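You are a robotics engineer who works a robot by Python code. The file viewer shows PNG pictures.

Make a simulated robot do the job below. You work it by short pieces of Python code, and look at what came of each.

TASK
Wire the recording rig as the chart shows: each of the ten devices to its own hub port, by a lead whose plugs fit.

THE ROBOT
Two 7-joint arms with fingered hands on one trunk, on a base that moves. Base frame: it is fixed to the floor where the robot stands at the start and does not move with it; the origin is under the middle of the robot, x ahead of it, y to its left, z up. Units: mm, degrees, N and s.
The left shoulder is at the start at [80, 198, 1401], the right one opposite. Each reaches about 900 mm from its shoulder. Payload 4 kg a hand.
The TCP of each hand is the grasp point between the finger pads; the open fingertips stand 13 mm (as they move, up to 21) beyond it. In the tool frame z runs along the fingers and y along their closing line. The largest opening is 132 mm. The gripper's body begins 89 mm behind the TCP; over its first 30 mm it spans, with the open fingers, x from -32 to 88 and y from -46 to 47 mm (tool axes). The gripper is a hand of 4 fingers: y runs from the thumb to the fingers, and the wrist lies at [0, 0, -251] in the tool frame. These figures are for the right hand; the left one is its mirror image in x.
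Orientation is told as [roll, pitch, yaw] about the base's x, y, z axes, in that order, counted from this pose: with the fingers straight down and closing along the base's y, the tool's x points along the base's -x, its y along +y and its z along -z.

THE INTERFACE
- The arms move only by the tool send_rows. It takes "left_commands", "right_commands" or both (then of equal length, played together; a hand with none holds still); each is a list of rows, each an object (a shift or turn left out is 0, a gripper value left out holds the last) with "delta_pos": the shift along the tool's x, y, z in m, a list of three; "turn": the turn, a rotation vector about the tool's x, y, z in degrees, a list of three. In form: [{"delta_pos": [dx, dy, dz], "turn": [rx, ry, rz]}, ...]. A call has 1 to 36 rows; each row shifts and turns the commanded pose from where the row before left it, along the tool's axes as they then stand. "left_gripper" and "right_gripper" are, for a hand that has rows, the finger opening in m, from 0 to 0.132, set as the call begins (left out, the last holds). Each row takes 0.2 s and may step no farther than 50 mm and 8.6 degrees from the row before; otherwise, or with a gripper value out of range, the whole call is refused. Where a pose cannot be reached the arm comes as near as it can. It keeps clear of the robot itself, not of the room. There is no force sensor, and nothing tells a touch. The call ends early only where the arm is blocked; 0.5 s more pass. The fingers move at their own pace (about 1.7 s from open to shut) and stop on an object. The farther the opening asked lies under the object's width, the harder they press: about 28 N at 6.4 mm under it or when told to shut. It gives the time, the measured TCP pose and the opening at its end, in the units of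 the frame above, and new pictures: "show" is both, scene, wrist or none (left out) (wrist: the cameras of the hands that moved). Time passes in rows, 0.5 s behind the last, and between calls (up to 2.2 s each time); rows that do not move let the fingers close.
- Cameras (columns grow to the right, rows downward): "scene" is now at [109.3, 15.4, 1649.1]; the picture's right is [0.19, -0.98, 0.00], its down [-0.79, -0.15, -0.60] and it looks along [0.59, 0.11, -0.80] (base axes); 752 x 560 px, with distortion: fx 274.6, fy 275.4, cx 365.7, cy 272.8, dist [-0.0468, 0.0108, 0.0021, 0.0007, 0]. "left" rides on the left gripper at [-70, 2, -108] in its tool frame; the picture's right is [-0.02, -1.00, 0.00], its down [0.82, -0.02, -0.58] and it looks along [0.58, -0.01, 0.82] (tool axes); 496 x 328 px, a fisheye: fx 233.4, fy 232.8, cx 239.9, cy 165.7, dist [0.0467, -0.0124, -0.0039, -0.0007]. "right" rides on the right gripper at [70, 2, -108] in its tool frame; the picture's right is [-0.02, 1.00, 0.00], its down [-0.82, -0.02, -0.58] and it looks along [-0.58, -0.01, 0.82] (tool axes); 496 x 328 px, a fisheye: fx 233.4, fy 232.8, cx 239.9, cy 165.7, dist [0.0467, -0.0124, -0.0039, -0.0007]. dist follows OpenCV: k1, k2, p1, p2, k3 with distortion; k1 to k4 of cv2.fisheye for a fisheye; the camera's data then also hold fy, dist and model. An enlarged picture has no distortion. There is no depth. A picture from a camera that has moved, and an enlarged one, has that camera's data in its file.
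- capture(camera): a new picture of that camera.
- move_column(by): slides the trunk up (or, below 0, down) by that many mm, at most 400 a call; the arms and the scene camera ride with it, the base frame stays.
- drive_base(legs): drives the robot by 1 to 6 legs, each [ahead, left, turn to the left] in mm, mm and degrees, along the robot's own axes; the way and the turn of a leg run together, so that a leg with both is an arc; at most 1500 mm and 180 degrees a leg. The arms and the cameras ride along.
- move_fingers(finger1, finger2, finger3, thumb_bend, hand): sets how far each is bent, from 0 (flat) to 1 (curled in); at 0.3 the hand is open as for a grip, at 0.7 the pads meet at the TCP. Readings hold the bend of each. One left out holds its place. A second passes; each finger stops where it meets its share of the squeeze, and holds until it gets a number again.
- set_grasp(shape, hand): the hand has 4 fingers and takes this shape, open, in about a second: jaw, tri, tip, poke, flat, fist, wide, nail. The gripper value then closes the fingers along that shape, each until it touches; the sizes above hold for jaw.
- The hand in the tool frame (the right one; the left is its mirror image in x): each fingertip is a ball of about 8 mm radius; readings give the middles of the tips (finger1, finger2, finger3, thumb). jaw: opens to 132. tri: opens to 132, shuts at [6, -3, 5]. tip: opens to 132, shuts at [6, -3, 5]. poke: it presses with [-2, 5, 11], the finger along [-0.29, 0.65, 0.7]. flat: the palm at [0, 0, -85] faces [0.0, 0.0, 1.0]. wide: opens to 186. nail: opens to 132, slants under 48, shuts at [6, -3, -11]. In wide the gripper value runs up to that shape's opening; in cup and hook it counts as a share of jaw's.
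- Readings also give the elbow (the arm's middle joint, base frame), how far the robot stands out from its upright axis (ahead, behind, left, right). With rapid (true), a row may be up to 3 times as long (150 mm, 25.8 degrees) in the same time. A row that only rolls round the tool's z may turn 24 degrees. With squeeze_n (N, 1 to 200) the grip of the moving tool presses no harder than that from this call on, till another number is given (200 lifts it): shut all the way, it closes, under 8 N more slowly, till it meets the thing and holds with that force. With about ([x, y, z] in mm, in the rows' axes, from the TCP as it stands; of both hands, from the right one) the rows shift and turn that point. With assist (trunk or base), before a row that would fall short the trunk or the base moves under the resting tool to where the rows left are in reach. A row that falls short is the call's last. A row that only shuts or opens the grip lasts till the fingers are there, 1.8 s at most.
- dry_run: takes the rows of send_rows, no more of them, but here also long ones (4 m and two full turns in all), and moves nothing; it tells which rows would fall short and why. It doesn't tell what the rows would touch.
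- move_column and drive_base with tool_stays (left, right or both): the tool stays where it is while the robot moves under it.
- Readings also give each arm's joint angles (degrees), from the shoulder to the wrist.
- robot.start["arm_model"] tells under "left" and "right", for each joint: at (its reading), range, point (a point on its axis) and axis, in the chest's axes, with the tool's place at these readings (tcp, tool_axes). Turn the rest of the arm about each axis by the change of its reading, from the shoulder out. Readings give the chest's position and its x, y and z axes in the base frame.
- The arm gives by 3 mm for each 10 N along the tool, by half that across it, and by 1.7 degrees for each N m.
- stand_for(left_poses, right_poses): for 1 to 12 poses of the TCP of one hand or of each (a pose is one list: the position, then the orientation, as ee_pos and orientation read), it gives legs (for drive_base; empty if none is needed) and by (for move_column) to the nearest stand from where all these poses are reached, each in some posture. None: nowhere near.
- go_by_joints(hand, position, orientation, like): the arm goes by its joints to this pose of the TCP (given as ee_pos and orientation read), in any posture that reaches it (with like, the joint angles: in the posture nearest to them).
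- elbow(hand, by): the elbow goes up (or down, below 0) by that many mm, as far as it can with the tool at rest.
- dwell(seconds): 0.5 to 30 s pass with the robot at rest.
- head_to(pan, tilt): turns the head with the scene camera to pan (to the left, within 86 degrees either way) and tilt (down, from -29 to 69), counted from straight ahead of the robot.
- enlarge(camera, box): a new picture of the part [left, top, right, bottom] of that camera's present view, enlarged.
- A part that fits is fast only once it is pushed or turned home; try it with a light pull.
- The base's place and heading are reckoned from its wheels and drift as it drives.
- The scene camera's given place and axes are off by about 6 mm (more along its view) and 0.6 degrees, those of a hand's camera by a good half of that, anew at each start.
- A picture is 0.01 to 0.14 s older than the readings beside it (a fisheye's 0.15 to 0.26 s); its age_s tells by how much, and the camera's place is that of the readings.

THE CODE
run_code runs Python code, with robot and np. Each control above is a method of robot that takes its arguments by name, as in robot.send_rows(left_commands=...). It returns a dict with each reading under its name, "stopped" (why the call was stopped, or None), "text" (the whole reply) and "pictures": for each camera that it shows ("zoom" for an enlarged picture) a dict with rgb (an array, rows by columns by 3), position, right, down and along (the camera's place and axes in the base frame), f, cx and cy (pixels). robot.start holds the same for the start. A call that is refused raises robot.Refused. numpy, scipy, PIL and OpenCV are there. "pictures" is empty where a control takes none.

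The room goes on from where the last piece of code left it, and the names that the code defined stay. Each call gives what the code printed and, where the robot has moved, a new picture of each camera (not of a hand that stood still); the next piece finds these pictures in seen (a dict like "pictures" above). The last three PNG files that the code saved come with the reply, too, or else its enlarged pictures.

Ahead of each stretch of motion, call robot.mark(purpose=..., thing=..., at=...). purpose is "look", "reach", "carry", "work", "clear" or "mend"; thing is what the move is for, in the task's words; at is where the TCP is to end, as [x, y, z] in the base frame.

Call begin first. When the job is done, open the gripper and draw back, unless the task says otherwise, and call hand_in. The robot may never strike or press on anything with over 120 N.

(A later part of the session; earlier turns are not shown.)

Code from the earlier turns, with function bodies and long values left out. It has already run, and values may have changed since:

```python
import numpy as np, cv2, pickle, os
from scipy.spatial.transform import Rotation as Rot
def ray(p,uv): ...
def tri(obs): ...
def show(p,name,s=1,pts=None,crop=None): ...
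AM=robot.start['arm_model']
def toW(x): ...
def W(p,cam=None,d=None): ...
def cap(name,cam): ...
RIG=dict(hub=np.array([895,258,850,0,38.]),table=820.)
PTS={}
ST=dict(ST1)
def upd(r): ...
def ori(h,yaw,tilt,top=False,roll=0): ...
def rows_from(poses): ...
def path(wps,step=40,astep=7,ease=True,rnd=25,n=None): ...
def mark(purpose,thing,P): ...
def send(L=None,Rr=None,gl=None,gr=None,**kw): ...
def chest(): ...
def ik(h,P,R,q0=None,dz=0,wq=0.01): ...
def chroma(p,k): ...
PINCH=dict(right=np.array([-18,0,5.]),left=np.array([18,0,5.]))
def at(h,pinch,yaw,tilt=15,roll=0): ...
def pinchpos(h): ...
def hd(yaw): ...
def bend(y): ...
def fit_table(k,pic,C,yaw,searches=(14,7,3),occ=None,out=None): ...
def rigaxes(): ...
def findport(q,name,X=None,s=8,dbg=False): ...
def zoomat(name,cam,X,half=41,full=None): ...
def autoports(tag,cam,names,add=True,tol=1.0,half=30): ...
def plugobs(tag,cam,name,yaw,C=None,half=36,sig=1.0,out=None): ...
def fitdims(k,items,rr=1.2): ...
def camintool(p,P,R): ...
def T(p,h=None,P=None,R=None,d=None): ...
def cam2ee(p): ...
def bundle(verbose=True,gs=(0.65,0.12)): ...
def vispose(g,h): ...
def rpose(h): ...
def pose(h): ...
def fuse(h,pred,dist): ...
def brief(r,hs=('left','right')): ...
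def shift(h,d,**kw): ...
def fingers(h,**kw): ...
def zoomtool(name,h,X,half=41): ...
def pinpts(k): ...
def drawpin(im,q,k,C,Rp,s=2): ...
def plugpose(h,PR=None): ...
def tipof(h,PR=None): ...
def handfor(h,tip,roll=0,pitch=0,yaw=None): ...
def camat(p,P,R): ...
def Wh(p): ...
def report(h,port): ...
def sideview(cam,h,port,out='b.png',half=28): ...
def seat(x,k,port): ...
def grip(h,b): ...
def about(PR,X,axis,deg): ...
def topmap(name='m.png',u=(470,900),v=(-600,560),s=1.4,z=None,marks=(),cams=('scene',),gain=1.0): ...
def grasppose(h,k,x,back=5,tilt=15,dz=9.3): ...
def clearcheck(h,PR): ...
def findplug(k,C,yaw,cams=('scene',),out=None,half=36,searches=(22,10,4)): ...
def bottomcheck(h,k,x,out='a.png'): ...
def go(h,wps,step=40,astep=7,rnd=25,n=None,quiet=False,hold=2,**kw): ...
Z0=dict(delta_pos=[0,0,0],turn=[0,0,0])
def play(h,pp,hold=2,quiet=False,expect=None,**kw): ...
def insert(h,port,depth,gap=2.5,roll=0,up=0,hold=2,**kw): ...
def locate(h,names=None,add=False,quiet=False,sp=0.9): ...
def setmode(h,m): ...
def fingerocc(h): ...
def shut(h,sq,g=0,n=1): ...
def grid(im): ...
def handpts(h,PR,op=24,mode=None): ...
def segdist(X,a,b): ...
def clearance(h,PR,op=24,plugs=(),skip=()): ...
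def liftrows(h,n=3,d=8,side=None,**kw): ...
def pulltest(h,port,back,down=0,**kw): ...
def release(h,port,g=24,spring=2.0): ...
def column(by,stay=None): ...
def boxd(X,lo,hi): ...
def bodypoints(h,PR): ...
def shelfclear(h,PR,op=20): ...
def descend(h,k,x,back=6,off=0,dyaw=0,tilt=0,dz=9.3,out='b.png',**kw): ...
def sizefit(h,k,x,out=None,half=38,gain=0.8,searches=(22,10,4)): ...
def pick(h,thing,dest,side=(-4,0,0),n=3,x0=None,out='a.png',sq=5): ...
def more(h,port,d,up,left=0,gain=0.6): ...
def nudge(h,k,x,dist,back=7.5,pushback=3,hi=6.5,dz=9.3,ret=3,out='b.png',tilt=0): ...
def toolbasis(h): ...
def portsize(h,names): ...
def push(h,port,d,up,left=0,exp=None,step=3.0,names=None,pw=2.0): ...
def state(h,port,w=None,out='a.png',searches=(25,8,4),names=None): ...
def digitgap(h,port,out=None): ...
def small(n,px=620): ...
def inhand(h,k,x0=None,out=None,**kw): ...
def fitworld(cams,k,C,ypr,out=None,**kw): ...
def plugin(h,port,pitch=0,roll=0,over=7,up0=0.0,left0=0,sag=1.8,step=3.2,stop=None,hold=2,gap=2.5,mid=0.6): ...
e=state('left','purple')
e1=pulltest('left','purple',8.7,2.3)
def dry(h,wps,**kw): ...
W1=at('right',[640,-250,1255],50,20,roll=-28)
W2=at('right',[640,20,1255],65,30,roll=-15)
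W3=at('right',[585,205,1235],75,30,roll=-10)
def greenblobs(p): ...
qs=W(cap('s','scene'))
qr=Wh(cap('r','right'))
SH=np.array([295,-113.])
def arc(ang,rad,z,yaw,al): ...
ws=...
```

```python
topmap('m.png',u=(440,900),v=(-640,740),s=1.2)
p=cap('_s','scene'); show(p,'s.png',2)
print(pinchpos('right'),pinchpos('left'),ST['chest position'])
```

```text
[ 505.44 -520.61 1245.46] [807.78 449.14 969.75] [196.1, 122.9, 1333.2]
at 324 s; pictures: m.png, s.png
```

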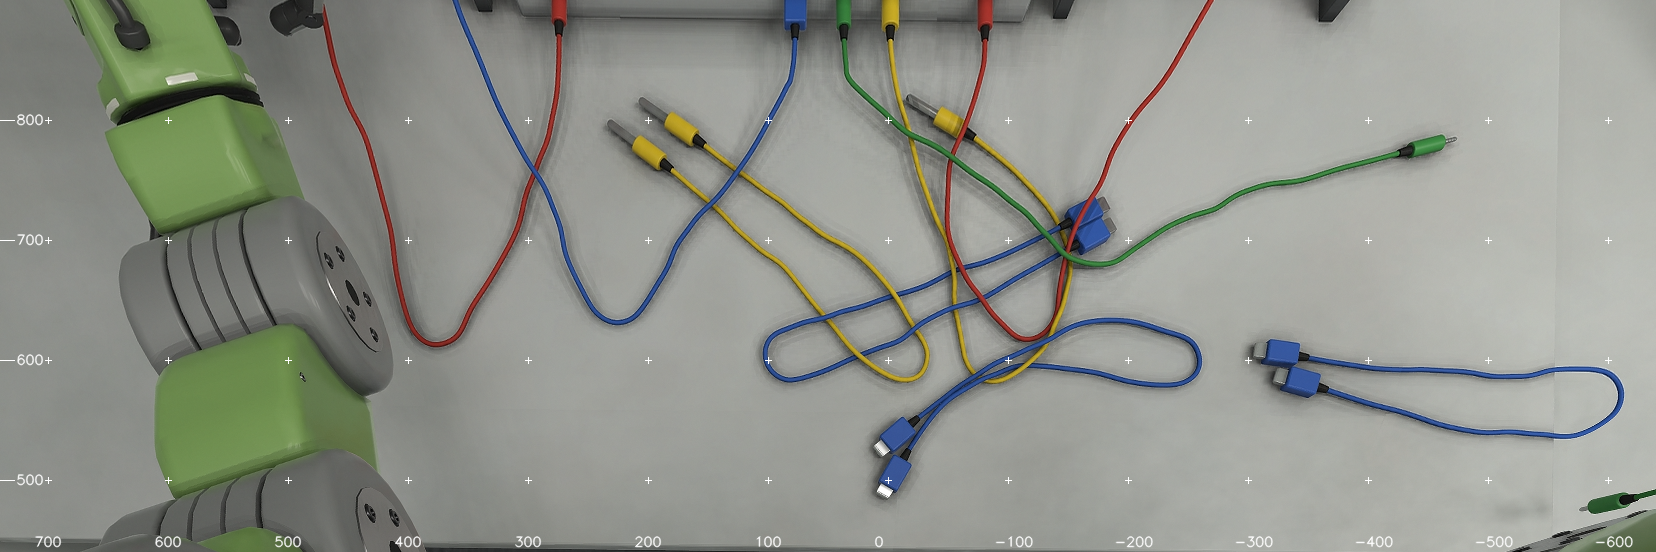

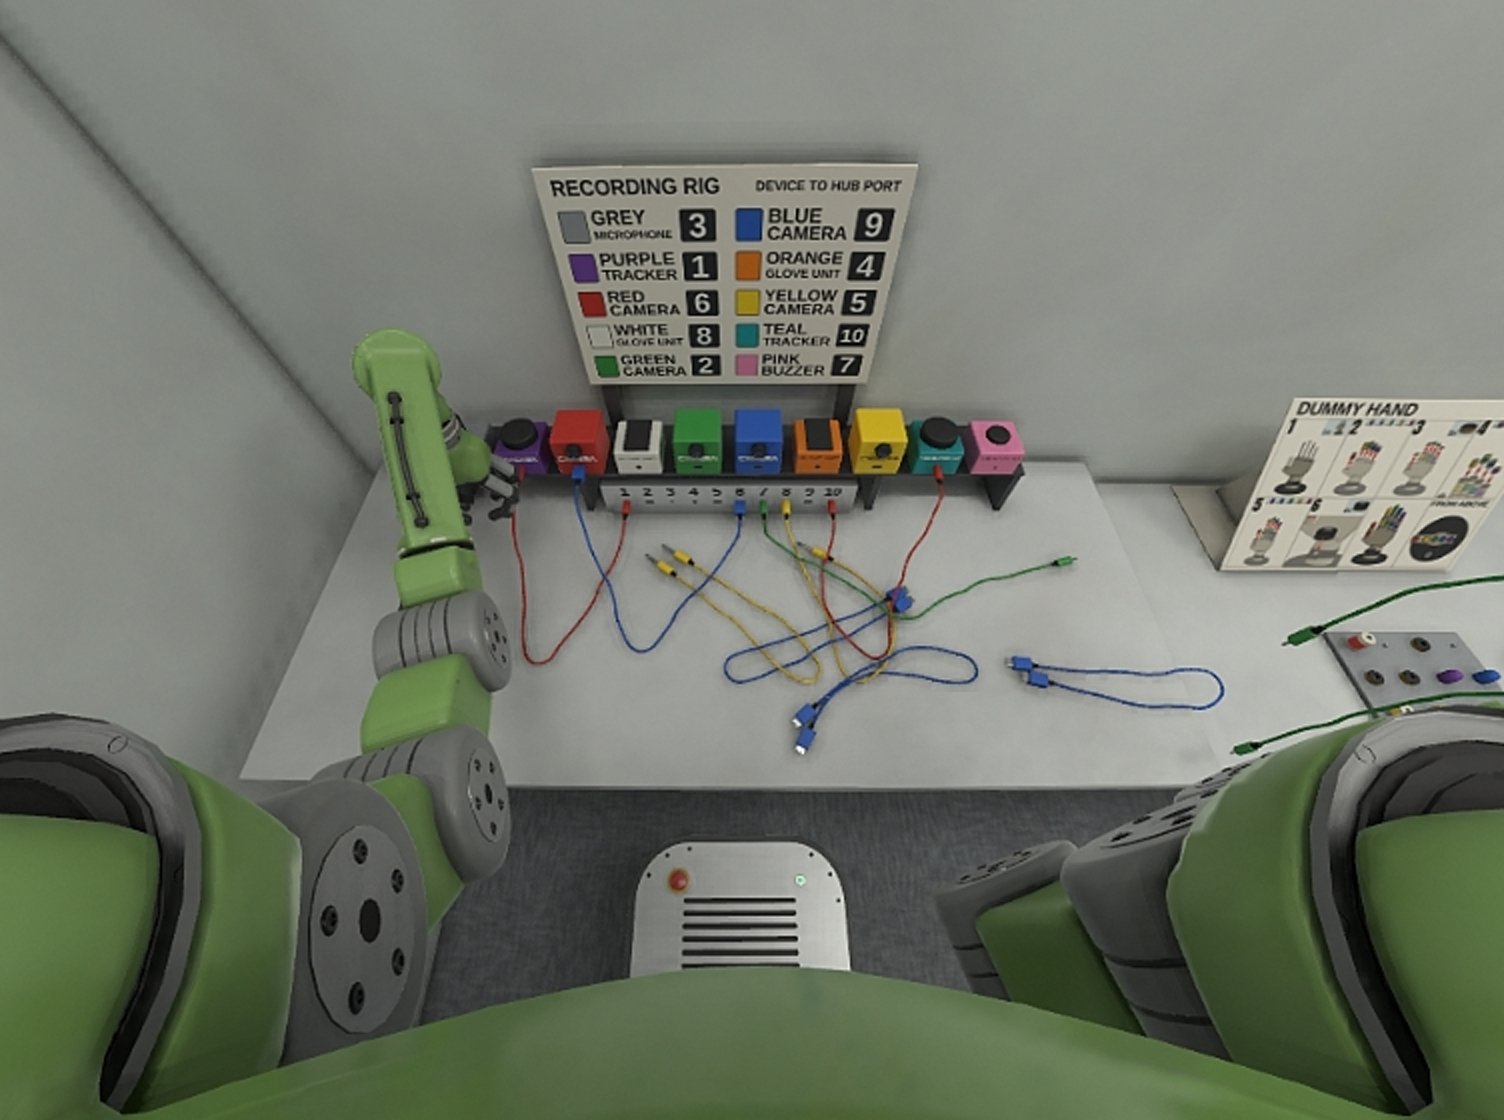

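```python
ws=[arc(-60,485,1255,42,37),arc(-30,490,1260,50,39),arc(0,480,1262,58,39),arc(25,470,1255,66,38),arc(46,455,1240,75,36)]
pp=dry('right',ws,step=40,rnd=80)
for P,R in pp[::3]: print(P+R@PINCH['right'], P+R@np.array([0,0,-251]))
print(ST['left_elbow'] if 'left_elbow' in ST else [k for k in ST if 'elbow' in k])
print({k:ST[k] for k in ST if 'elbow' in k})
```

```text
25 rows
every row is in reach
right fingertips at the last pose, as now bent (base frame): [[551.0, 299.0, 1220.0], [551.0, 330.0, 1239.0], [563.0, 328.0, 1242.0], [564.0, 297.0, 1223.0]]
[ 505.44 -520.61 1245.46] [ 407.1  -437.12 1448.28]
[ 575.2  -496.66 1256.11] [ 476.75 -393.   1449.36]
[ 659.74 -415.26 1258.47] [ 534.94 -335.66 1447.86]
[ 723.84 -322.41 1260.25] [ 578.93 -271.41 1445.13]
[ 752.97 -209.59 1261.31] [ 599.21 -194.3  1445.45]
[ 764.43  -95.46 1260.95] [ 607.4  -116.37 1441.74]
[ 739.18   18.03 1257.42] [ 592.56  -38.81 1439.22]
[ 688.8   121.15 1250.64] [ 560.18   31.89 1433.04]
[ 619.97  203.86 1241.22] [ 516.15   90.17 1425.82]
[436.1, 447.1, 1109.1]
{'left_elbow': [436.1, 447.1, 1109.1], 'right_elbow': [384.3, -186.6, 1207.0]}
at 324 s; pictures: scene
```

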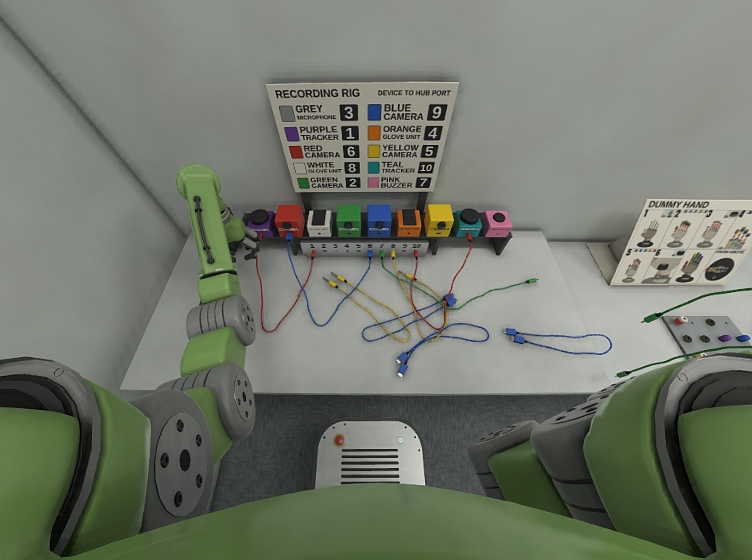

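```python
ws=[arc(-60,485,1255,42,37),arc(-30,490,1260,50,39),arc(0,480,1262,58,39),arc(22,470,1255,66,38),arc(42,455,1238,75,36)]
mark('carry','green lead for the grey microphone',[548,120,840])
r=go('right',ws,step=40,rnd=80,hold=4)
print(pinchpos('right'))
p=cap('_s','scene'); show(p,'s.png',2)
p=cap('_r','right'); show(p,'r.png',2)
```

```text
right read-pred [-4.69  3.36  1.02] [-3.27  3.1   0.54] rot [ 0.15  0.19 -0.08]
t 330.9 stopped None
right pinch [ 629.43  194.48 1238.77] tilt 36.0 q [-40.7, -16.8, 96.4, 72.0, 67.6, -155.5, -56.9] tips [[-18.3, 6.7, -9.5], [-17.8, -6.9, -8.8]] bend [0.75, 0.74, 0.75, 0.62]
[ 629.43  194.48 1238.77]
at 333 s; pictures: scene, right, s.png, r.png
```

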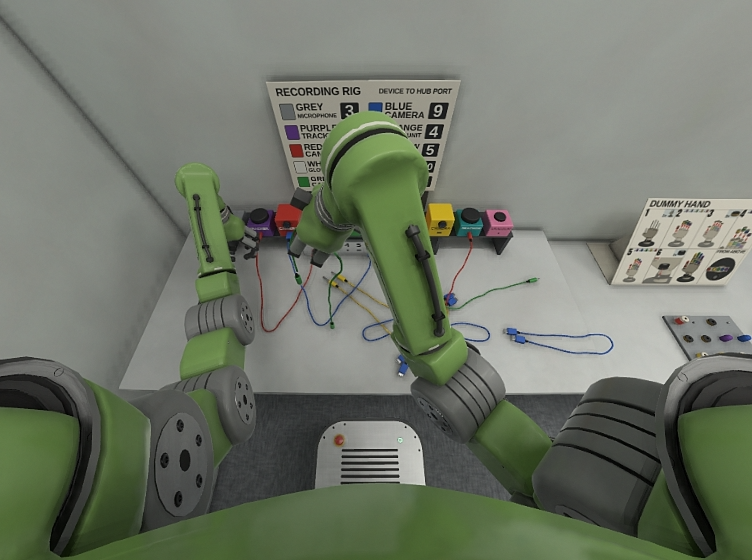

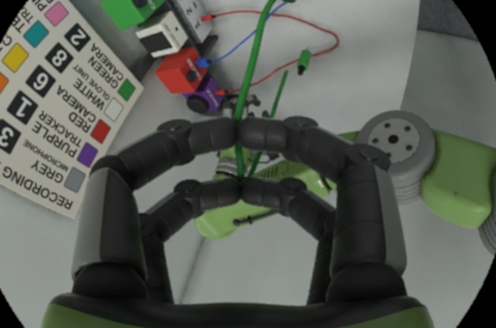

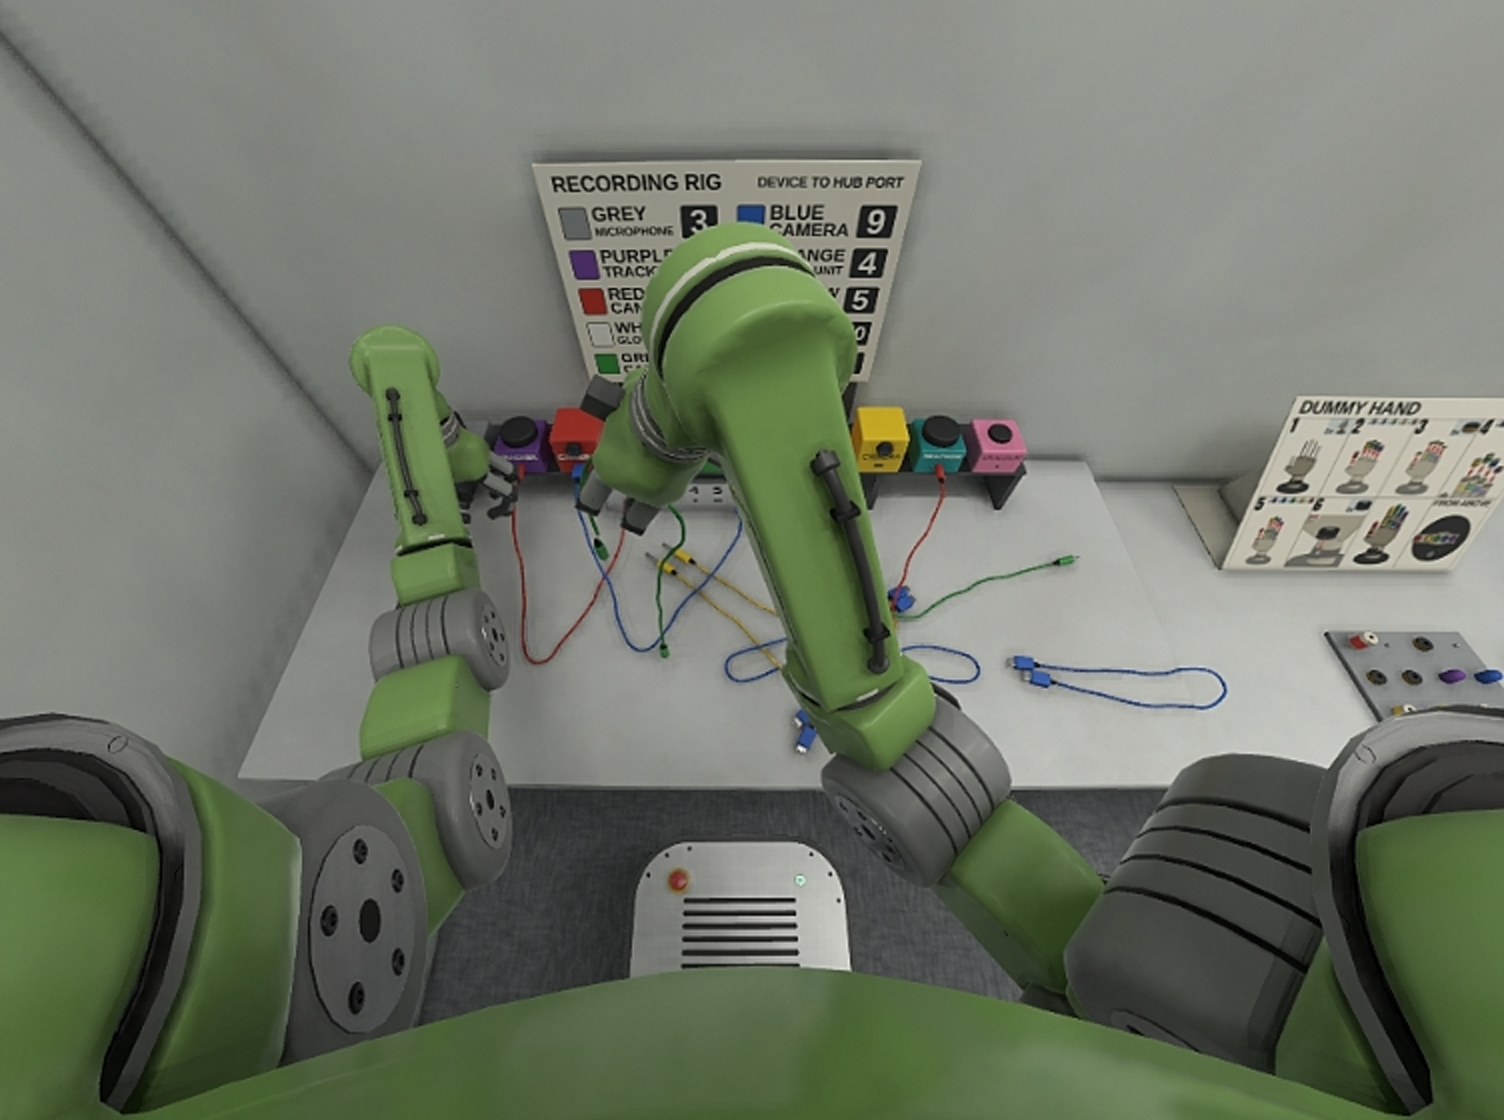

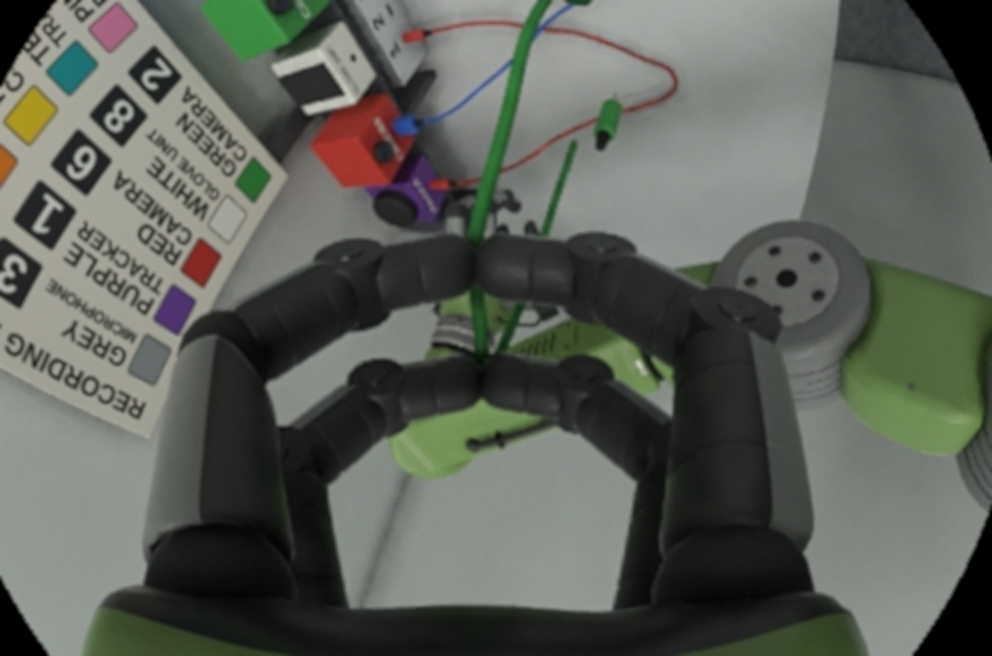

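```python
s=W(cap('_s','scene')); rr=Wh(cap('_r','right')); ll=Wh(cap('_l','left'))
show(rr,'r.png',2); show(s,'s.png',4,crop=[270,230,400,350]); show(ll,'l.png',2)
```

```text
at 333 s; pictures: r.png, s.png, l.png
```

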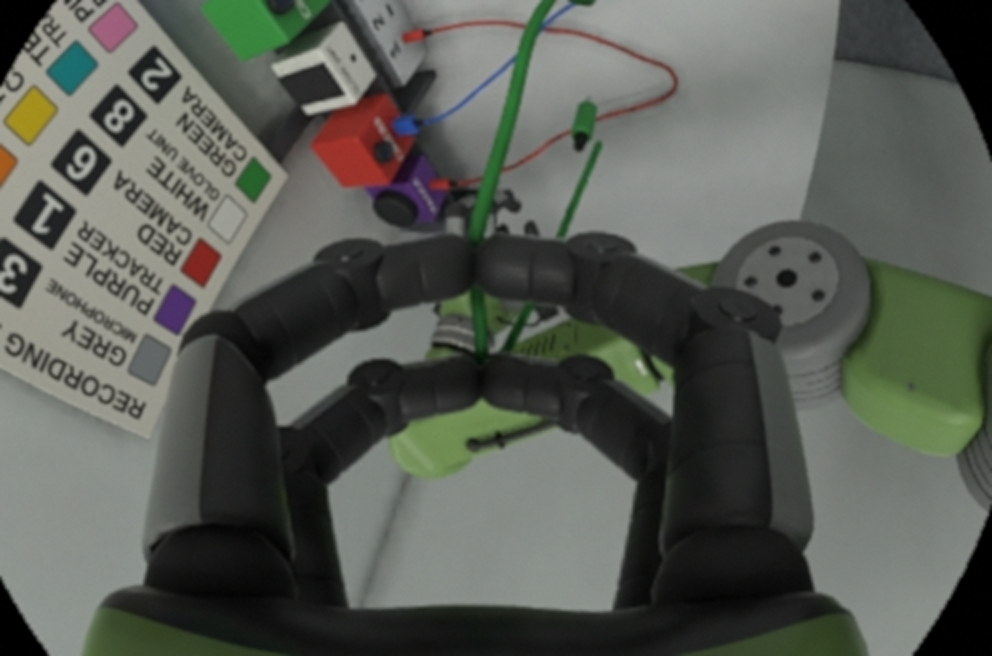

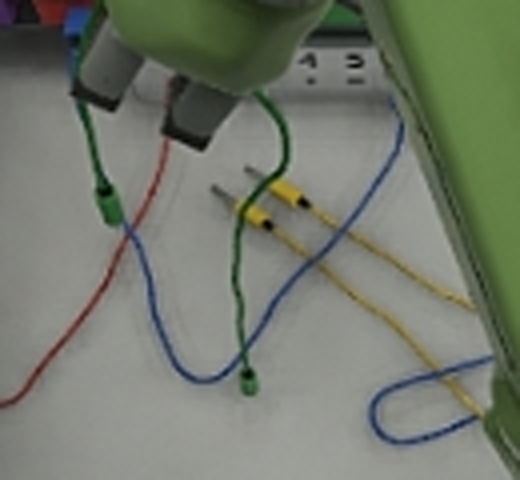

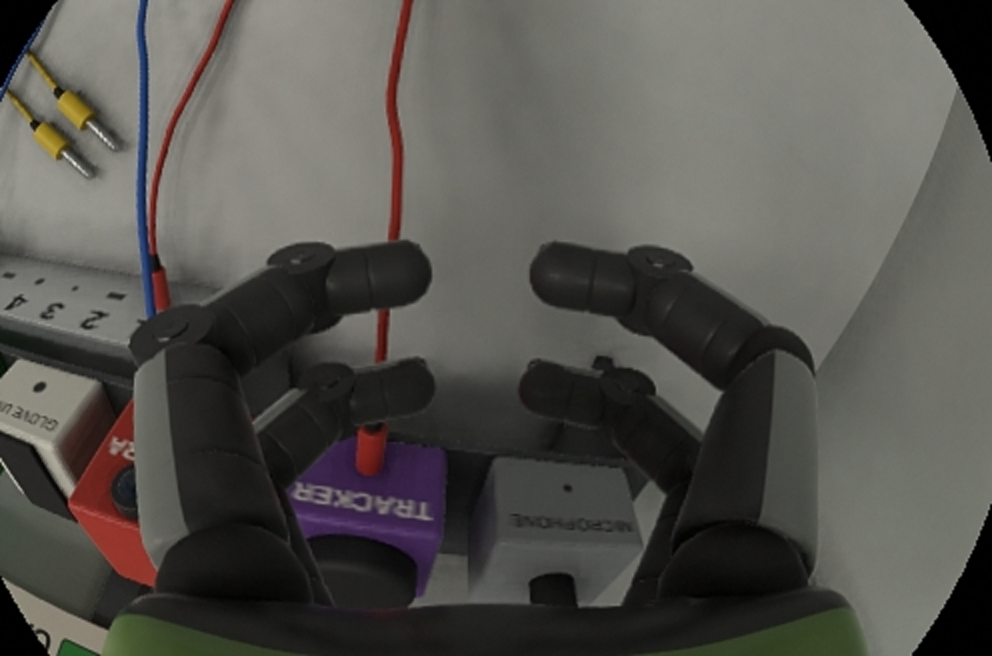

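```python
print(tri([(s,(297,280)),(rr,(296,61))])); print(tri([(s,(331.5,325.5)),(rr,(290,-4))]))
print(pinchpos('right'))
P,R=pose('right'); print(R)
print(toW(ST['left_elbow']),toW(ST['right_elbow']))
print(PTS['grey'],PTS['h3'],PTS['pink'])
```

```text
(array([ 639.7 ,  245.46, 1061.77]), [1.32, 1.32])
(array([630.25, 201.54, 919.71]), [41.35, 41.35])
[ 629.43  194.48 1238.77]
[[-0.14 -0.89  0.43]
 [-0.86  0.33  0.39]
 [-0.49 -0.32 -0.81]]
[ 509.34  354.73 1111.3 ] [ 386.54  -31.23 1175.7 ]
[889.44 510.67 938.21] [885.7  191.67 850.25] [ 879.32 -317.45  938.21]
at 333 s; pictures: none, as the robot has not moved
```

```python
print(ST['left_joint angles'],AM['left']['range']); print(ST['right_joint angles'],AM['right']['range'])
print(AM['left']['point'])
def elbowpos(h,q):
    m=AM[h]; pts=np.array(m['point'],float); ax=np.array(m['axis'],float); q0=np.array(m['at'],float)
    R=np.eye(3); t=np.zeros(3); out=[]
    for i in range(7):
        out.append(R@pts[i]+t)
        Q=Rot.from_rotvec(np.radians(q[i]-q0[i])*ax[i]/np.linalg.norm(ax[i])).as_matrix()
        t=R@(pts[i]-Q@pts[i])+t; R=R@Q
    C,A=chest(); return np.array([C+A@p for p in out])
print(elbowpos('left',ST['left_joint angles']))
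for pin,yw in [((700,560,970),40),((640,560,950),60),((620,620,950),60),((600,520,930),75)]:
    q,e=ik('left',*at('left',pin,yw,0)); print(pin,yw,np.round(q),round(e,2),elbowpos('left',q)[3])
```

```text
[18.3, 24.9, 31.0, 59.3, 65.2, -154.5, -32.9] [[-107.0, 107.0], [-66.0, 124.0], [-26.0, 95.0], [2.0, 147.0], [-164.0, 164.0], [-164.0, 164.0], [-172.0, 172.0]]
[-40.7, -16.8, 96.4, 72.0, 67.6, -155.5, -56.9] [[-107.0, 107.0], [-66.0, 124.0], [-26.0, 95.0], [2.0, 147.0], [-164.0, 164.0], [-164.0, 164.0], [-172.0, 172.0]]
[[77.1, 196.6, 100.5], [77.3, 196.7, 0.4], [141.0, 216.9, -153.7], [258.4, 254.2, -273.4], [356.6, 285.4, -259.0], [530.9, 340.8, -160.9], [531.1, 340.9, -230.9]]
[[ 293.11  281.94 1429.91]
 [ 293.09  281.93 1329.81]
 [ 360.22  303.91 1177.41]
 [ 511.5   353.62 1113.03]
 [ 609.97  385.99 1121.98]
 [ 788.36  444.69 1210.29]
 [ 788.05  445.08 1140.29]]
(700, 560, 970) 40 [  34.    9.   49.   59.   70. -159.  -14.] 0.0 [ 447.31  386.48 1104.91]
(640, 560, 950) 60 [  38.   -5.   57.   64.   68. -157.    0.] 0.0 [ 402.36  366.79 1087.37]
(620, 620, 950) 60 [  46.    3.   50.   64.   68. -157.   -8.] 0.0 [ 407.53  398.04 1088.23]
(600, 520, 930) 75 [  36.  -19.   62.   73.   66. -155.   15.] 0.0 [ 360.47  331.08 1071.09]
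at 333 s; pictures: none, as the robot has not moved
```

```python
def arcp(p,yaw,al):
    d=np.array(p[:2])-SH; return arc(np.degrees(np.arctan2(d[1],d[0])),np.linalg.norm(d),p[2],yaw,al)
def both(wl,wr,n=None,hold=2,dryonly=False,step=40,rnd=40,delayR=0,delayL=0,sl=None,sr=None,**kw):
    pl=path([pose('left')]+wl,sl or step,7,rnd=rnd); pr=path([pose('right')]+wr,sr or step,7,rnd=rnd)
    L=[Z0]*delayL+rows_from(pl); Rr=[Z0]*delayR+rows_from(pr); n=max(len(L),len(Rr)); L=(L+[Z0]*n)[:n]; Rr=(Rr+[Z0]*n)[:n]; print('rows',len(pl)-1+delayL,len(pr)-1+delayR)
    if dryonly:
        d=robot.dry_run(left_commands=L[:36],right_commands=Rr[:36]); print(d['text'][:600]); return pl,pr
    r=send(L=L+[Z0]*hold,Rr=Rr+[Z0]*hold,**kw)
    fuse('left',pl[-1],np.linalg.norm(pl[-1][0]-pl[0][0])); fuse('right',pr[-1],np.linalg.norm(pr[-1][0]-pr[0][0])); brief(r,['left','right']); return r
wl=[at('left',(720,520,975),35,0),at('left',(630,590,950),60,0)]
wr=[arcp((600,270,1238),76,36),arcp((580,325,1228),78,36),arcp((570,315,1195),78,33),arcp((505,205,1065),82,18)]
pl,pr=both(wl,wr,dryonly=True,sr=22,sl=40,delayR=3)
for P,R in pr[::2]:
    q,e=ik('right',P,R); print(P+R@PINCH['right'],np.round(q),round(e,1),elbowpos('right',q)[[3,5]].round().tolist())
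```

```text
rows 9 21
every row is in reach
left fingertips at the last pose, as now bent (base frame): [[513.0, 658.0, 949.0], [526.0, 692.0, 949.0], [489.0, 705.0, 949.0], [477.0, 670.0, 949.0]]
right fingertips at the last pose, as now bent (base frame): [[455.0, 262.0, 1053.0], [452.0, 297.0, 1063.0], [466.0, 297.0, 1065.0], [468.0, 262.0, 1054.0]]
[ 629.43  194.48 1238.77] [ -41.  -16.   95.   72.   68. -156.  -57.] 0.0 [[388.0, -31.0, 1173.0], [523.0, 84.0, 1424.0]]
[ 617.39  225.33 1238.47] [ -45.  -13.   94.   70.   65. -153.  -56.] 0.0 [[388.0, -18.0, 1175.0], [517.0, 109.0, 1424.0]]
[ 602.04  265.12 1237.28] [ -49.   -8.   90.   67.   63. -150.  -54.] 0.0 [[389.0, -0.0, 1177.0], [511.0, 141.0, 1422.0]]
[ 587.27  305.   1231.64] [ -54.   -2.   85.   65.   59. -146.  -54.] 0.0 [[390.0, 19.0, 1177.0], [504.0, 175.0, 1416.0]]
[ 573.97  318.92 1208.19] [ -56.   -3.   83.   65.   58. -144.  -55.] 0.0 [[384.0, 21.0, 1168.0], [499.0, 190.0, 1397.0]]
[ 559.72  297.57 1174.43] [ -56.  -11.   85.   69.   60. -146.  -54.] 0.0 [[371.0, 2.0, 1153.0], [491.0, 179.0, 1372.0]]
[ 544.35  271.54 1143.69] [ -56.  -20.   87.   73.   62. -149.  -53.] 0.0 [[356.0, -21.0, 1139.0], [483.0, 163.0, 1350.0]]
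[ 528.94  245.47 1112.88] [ -55.  -28.   87.   78.   63. -150.  -53.] 0.0 [[341.0, -43.0, 1127.0], [475.0, 148.0, 1326.0]]
[ 513.5   219.37 1082.  ] [ -55.  -35.   86.   83.   64. -152.  -53.] 0.0 [[326.0, -66.0, 1116.0], [467.0, 134.0, 1302.0]]
[ 505.  205. 1065.] [ -55.  -38.   85.   85.   64. -152.  -53.] 0.0 [[317.0, -78.0, 1109.0], [462.0, 126.0, 1288.0]]
at 333 s; pictures: scene
```

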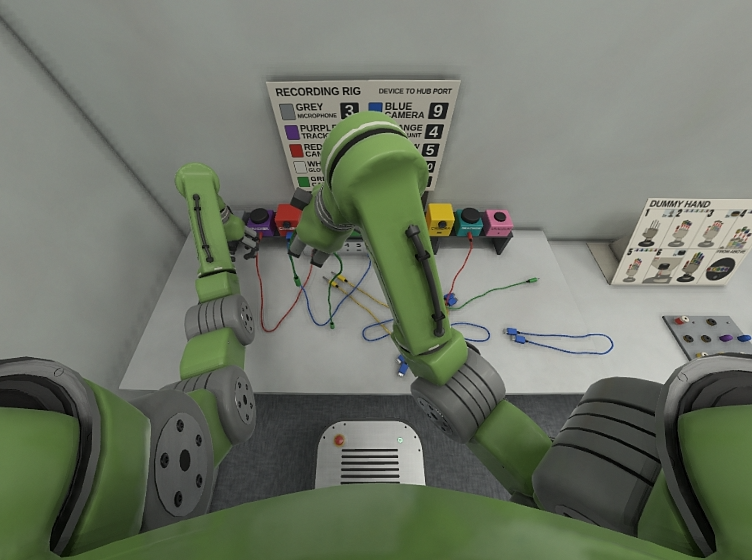

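```python
mark('carry','green lead for the grey microphone',[505,205,1065])
r=both(wl,wr,sr=22,sl=40,delayR=3,hold=3)
s=W(cap('_s','scene')); rr=Wh(cap('_r','right')); ll=Wh(cap('_l','left'))
show(rr,'r.png',2); show(s,'s.png',2); show(ll,'l.png',2)
```

```text
rows 9 21
  left read-pred [ 3.46 -1.13 -1.9 ] [ 2.27 -0.1  -0.78] rot [-0.46  0.18 -0.02]
  right read-pred [ 1.6  -2.33  1.77] [ 0.43 -0.04 -0.2 ] rot [-0.18 -0.07 -0.06]
t 338.8 stopped None
left pinch [632.76 589.5  948.58] tilt 0.5 q [41.7, -5.1, 61.0, 56.8, 60.9, -148.5, -10.9] tips [[17.3, 20.0, -11.1], [18.7, -18.9, -11.0]] bend [0.69, 0.68, 0.69, 0.53]
right pinch [ 505.84  204.06 1065.61] tilt 17.9 q [-54.5, -38.9, 83.9, 86.8, 63.1, -150.7, -54.9] tips [[-18.3, 6.7, -9.5], [-17.8, -6.9, -8.8]] bend [0.75, 0.74, 0.75, 0.62]
at 339 s; pictures: scene, right, left, r.png, s.png, l.png
```

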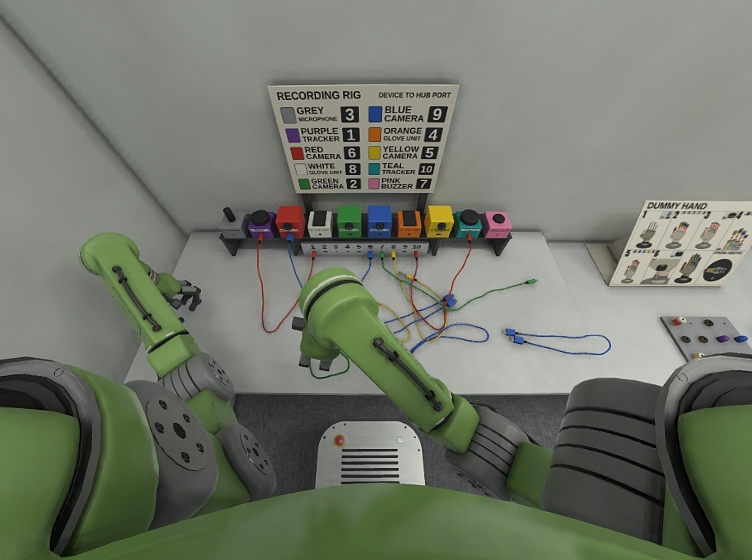

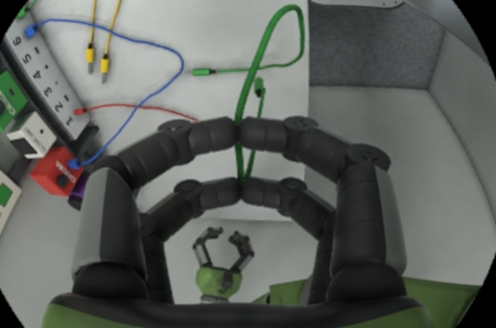

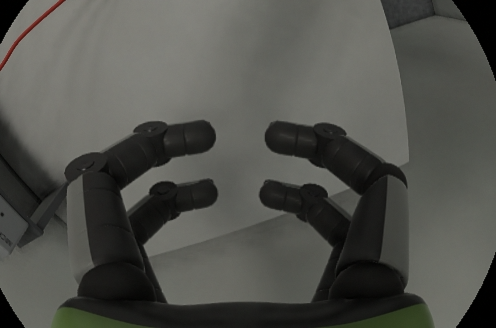

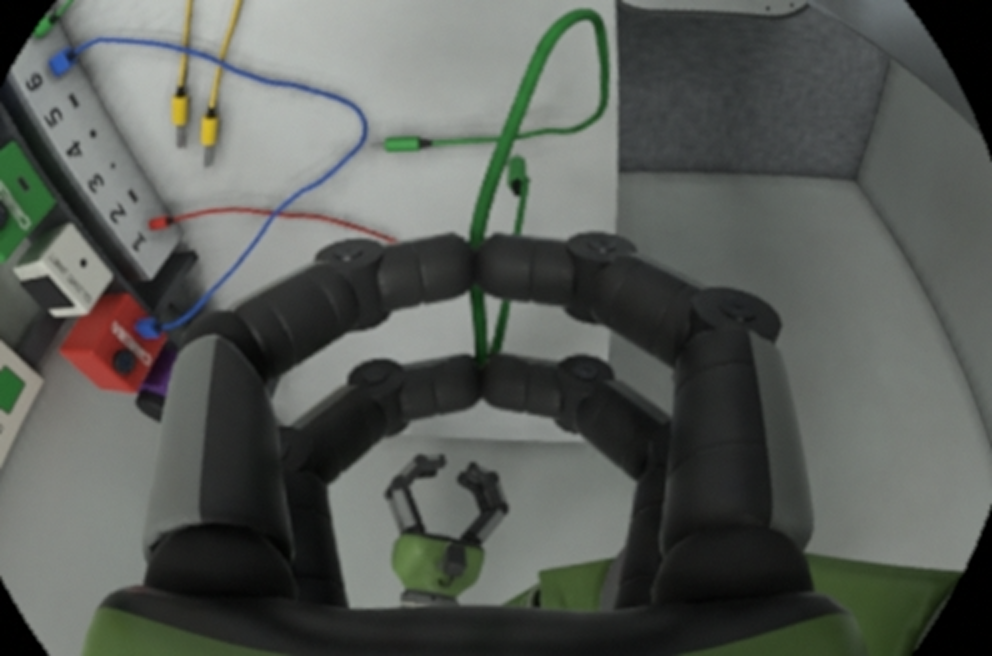

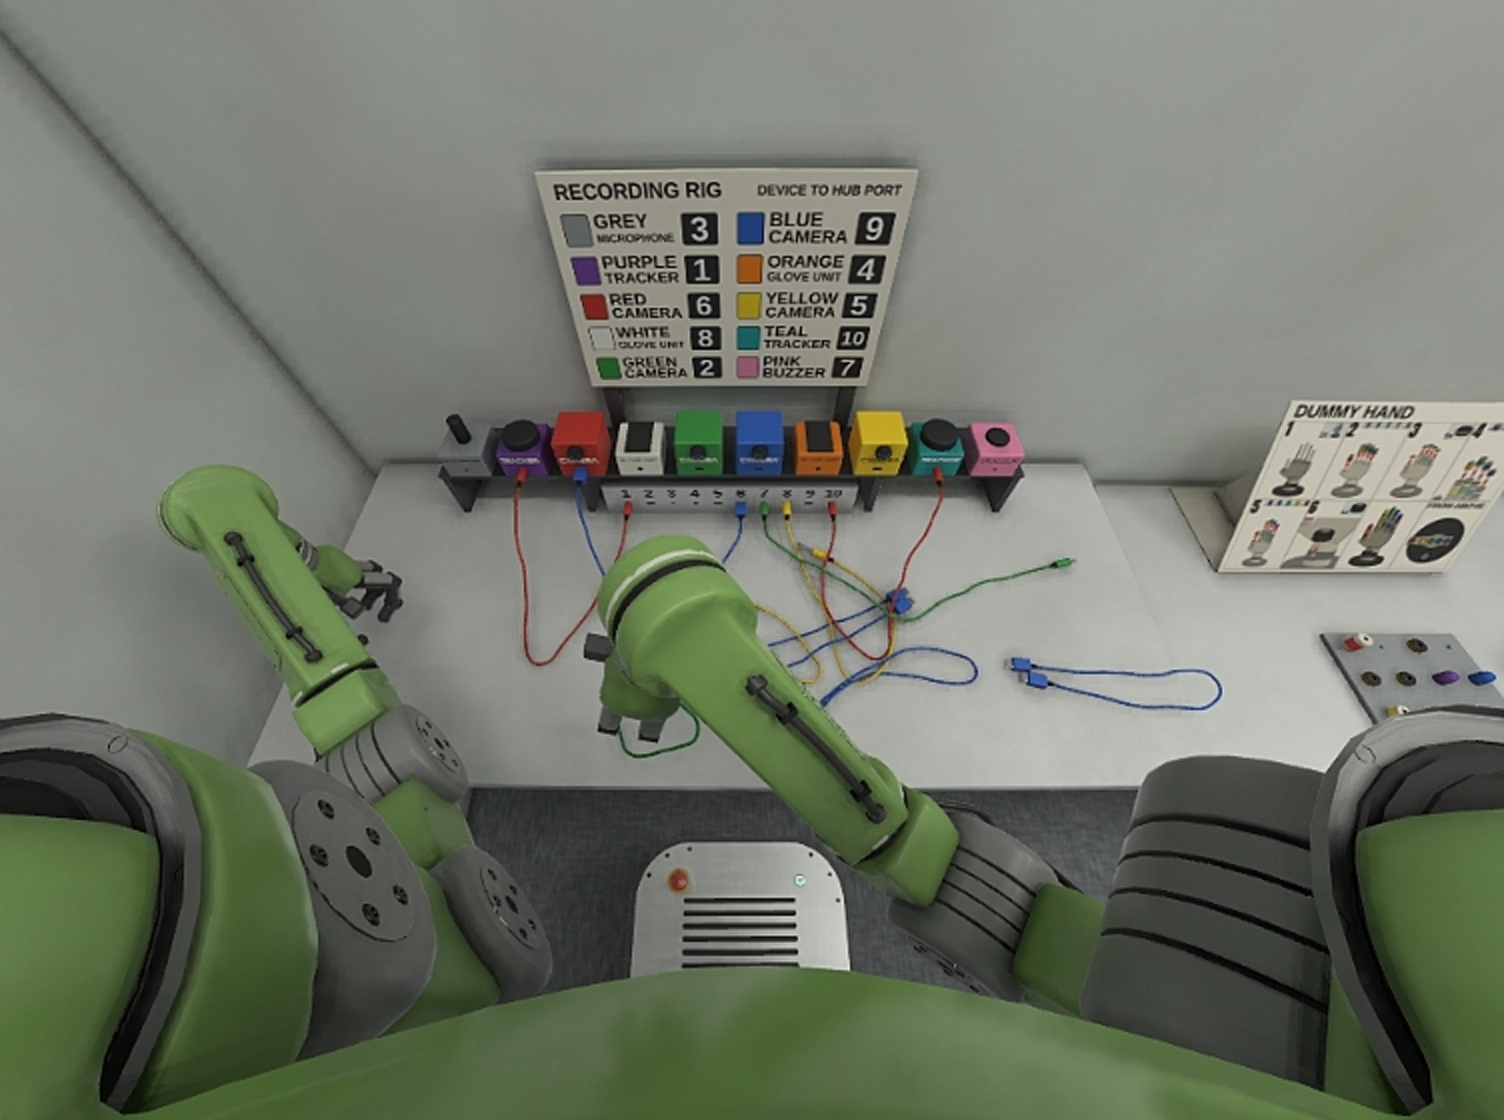

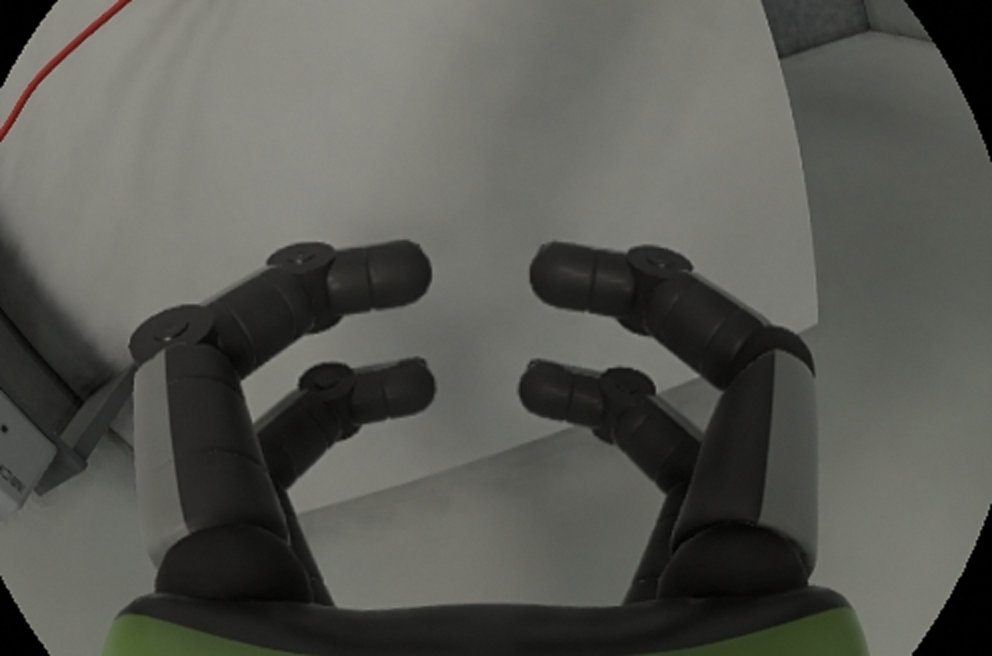

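```python
def ontable(p,uv,z=None):
    z=RIG['table']+4 if z is None else z
    o,d=ray(p,uv); return o+d*(z-o[2])/d[2]
for uv in [(402,144),(500,138),(570,128),(517,170)]: print(ontable(rr,np.array(uv)/2))
print(ontable(rr,np.array((517,170))/2,890))
wr=[arcp((518,168,1030),85,14),arcp((528,125,970),85,9),at('right',(538,70,890),85,0),at('right',(542,48,848),85,0)]
pp=dry('right',wr,step=22,rnd=40)
for P,R in pp[::2]:
    q,e=ik('right',P,R); print(P+R@PINCH['right'],np.round(q),round(e,1),elbowpos('right',q)[[3,5]].round().tolist())
```

```text
[607.7  250.78 824.31]
[532.92 255.31 824.31]
[481.99 251.35 824.31]
[524.34 284.03 824.31]
[514.25 243.98 890.  ]
14 rows
every row is in reach
right fingertips at the last pose, as now bent (base frame): [[522.0, 114.0, 846.0], [517.0, 150.0, 846.0], [531.0, 151.0, 846.0], [535.0, 115.0, 846.0]]
[ 505.84  204.06 1065.61] [ -55.  -38.   84.   86.   63. -151.  -55.] 0.0 [[316.0, -79.0, 1113.0], [463.0, 126.0, 1289.0]]
[ 513.5   181.27 1042.99] [ -51.  -40.   81.   88.   63. -151.  -60.] 0.0 [[311.0, -89.0, 1105.0], [474.0, 113.0, 1270.0]]
[ 521.19  154.3  1010.86] [ -47.  -40.   75.   91.   63. -150.  -66.] 0.0 [[304.0, -99.0, 1092.0], [487.0, 97.0, 1242.0]]
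[526.75 129.52 976.13] [ -44.  -40.   69.   93.   60. -147.  -72.] 0.0 [[296.0, -109.0, 1080.0], [498.0, 83.0, 1211.0]]
[531.66 105.03 940.95] [ -40.  -39.   65.   91.   58. -145.  -77.] 0.0 [[291.0, -113.0, 1072.0], [513.0, 70.0, 1178.0]]
[536.08  80.71 905.5 ] [ -36.  -38.   61.   89.   56. -143.  -83.] 0.0 [[288.0, -115.0, 1065.0], [529.0, 58.0, 1145.0]]
[540.02  58.88 868.76] [ -32.  -37.   56.   87.   51. -135.  -92.] 0.0 [[281.0, -119.0, 1057.0], [538.0, 41.0, 1109.0]]
[542.  48. 848.] [ -30.  -37.   54.   87.   47. -130.  -98.] 0.0 [[276.0, -122.0, 1053.0], [540.0, 30.0, 1088.0]]
at 341 s; pictures: scene
```

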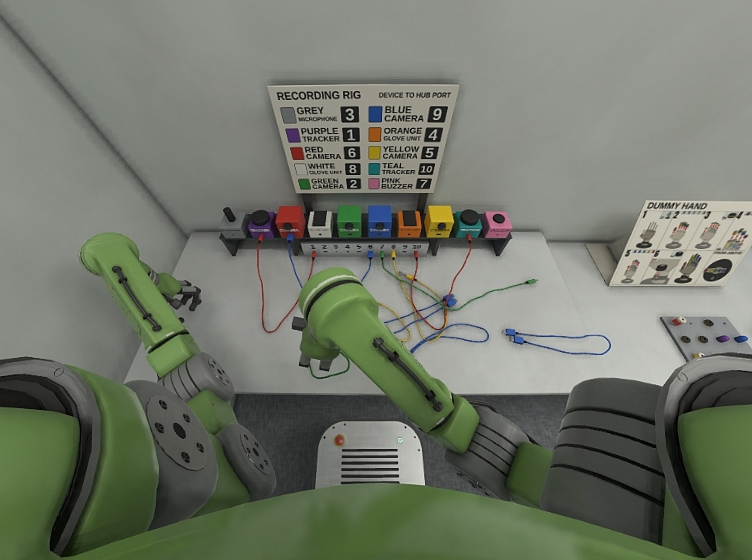

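```python
wr=[arcp((516,180,1025),85,14),arcp((526,125,975),85,9),at('right',(540,50,895),85,0),at('right',(546,16,850),85,0)]
mark('carry','green lead for the grey microphone',[546,16,850])
r=go('right',wr,step=22,rnd=30,hold=2)
s=W(cap('_s','scene')); rr=Wh(cap('_r','right'))
show(rr,'r.png',2); topmap('m.png',u=(440,800),v=(-200,450),s=2)
```

```text
right read-pred [ 1.25 -0.94  0.  ] [ 2.02  0.89 -1.16] rot [ 0.18 -0.15  0.07]
t 345.1 stopped None
right pinch [547.37  15.94 849.56] tilt 0.2 q [-23.4, -37.0, 49.1, 92.5, 48.2, -131.6, -103.7] tips [[-18.3, 6.7, -9.5], [-17.8, -6.9, -8.8]] bend [0.75, 0.74, 0.75, 0.62]
at 345 s; pictures: scene, right, r.png, m.png
```

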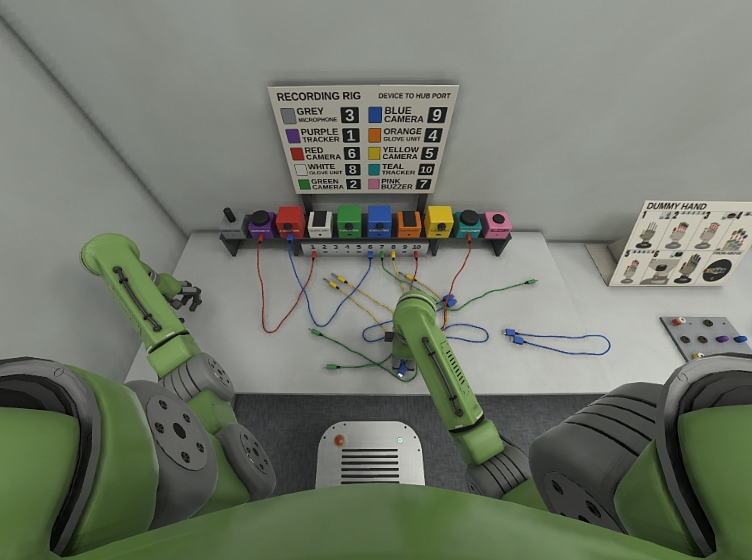

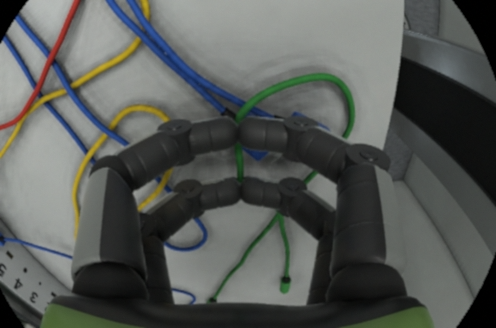

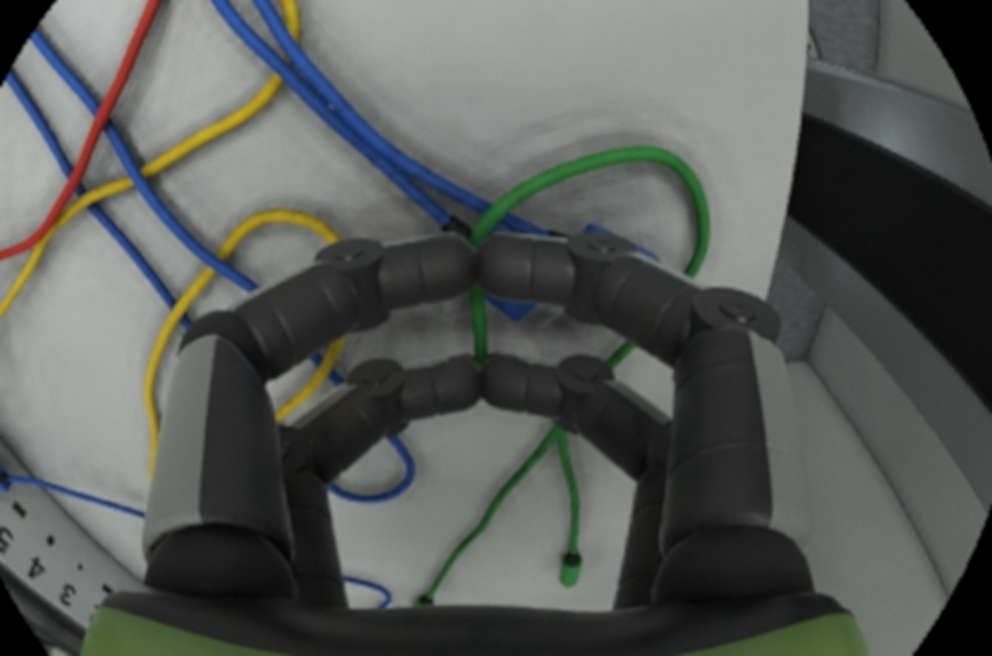

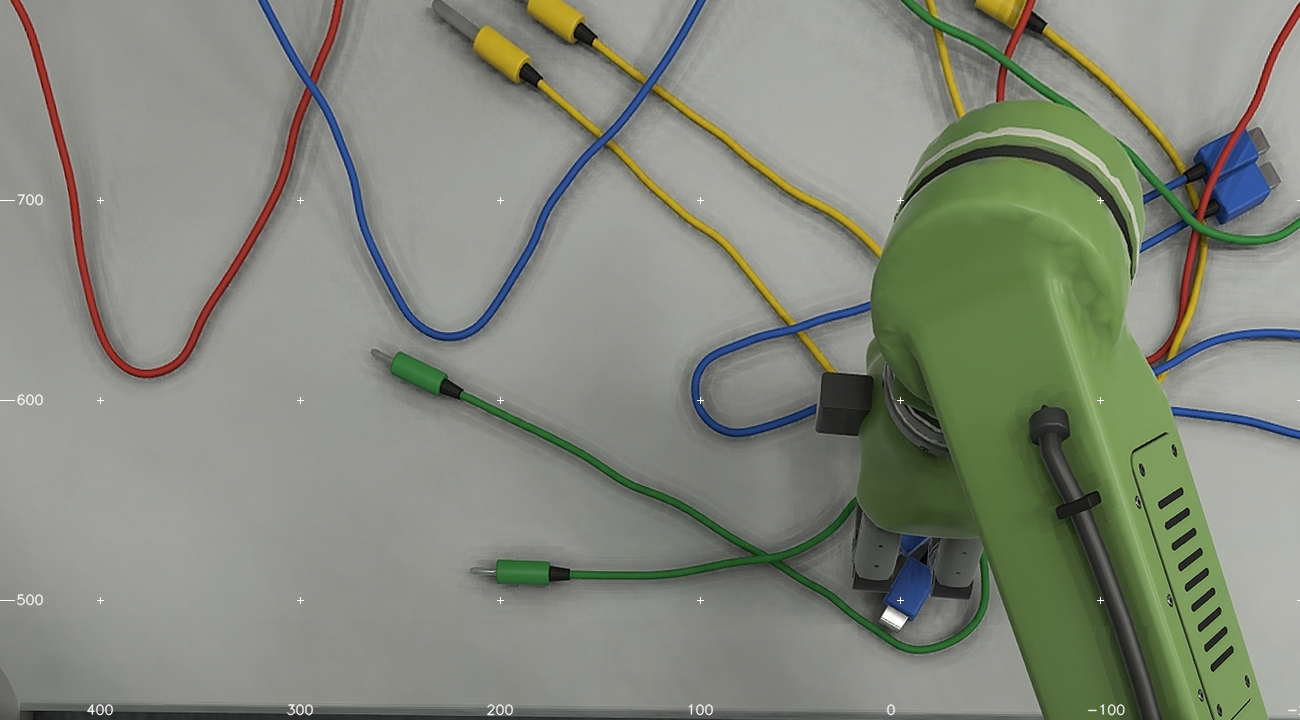

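```python
wr=[at('right',(552,8,925),86,0),at('right',(578,-30,955),88,0),at('right',(590,-66,935),90,0),at('right',(592,-70,846),90,0)]
pp=dry('right',wr,step=25,rnd=30)
mark('carry','green lead for the grey microphone',[592,-70,846])
r=go('right',wr,step=25,rnd=30,hold=2)
rr=Wh(cap('_r','right'))
show(rr,'r.png',2); topmap('m.png',u=(440,800),v=(-250,400),s=2)
```

```text
13 rows
every row is in reach
right fingertips at the last pose, as now bent (base frame): [[595.0, 7.0, 844.0], [588.0, 43.0, 844.0], [601.0, 45.0, 844.0], [608.0, 9.0, 844.0]]
  right read-pred [ 0.45 -1.28  0.8 ] [ 0.19  0.04 -0.94] rot [ 0.03  0.17 -0.04]
t 348.1 stopped None
right pinch [592.25 -70.41 845.96] tilt 0.2 q [-4.6, -28.6, 43.1, 91.4, 50.0, -134.4, -125.6] tips [[-18.3, 6.7, -9.5], [-17.8, -6.9, -8.8]] bend [0.75, 0.74, 0.75, 0.62]
at 348 s; pictures: scene, right, r.png, m.png
```

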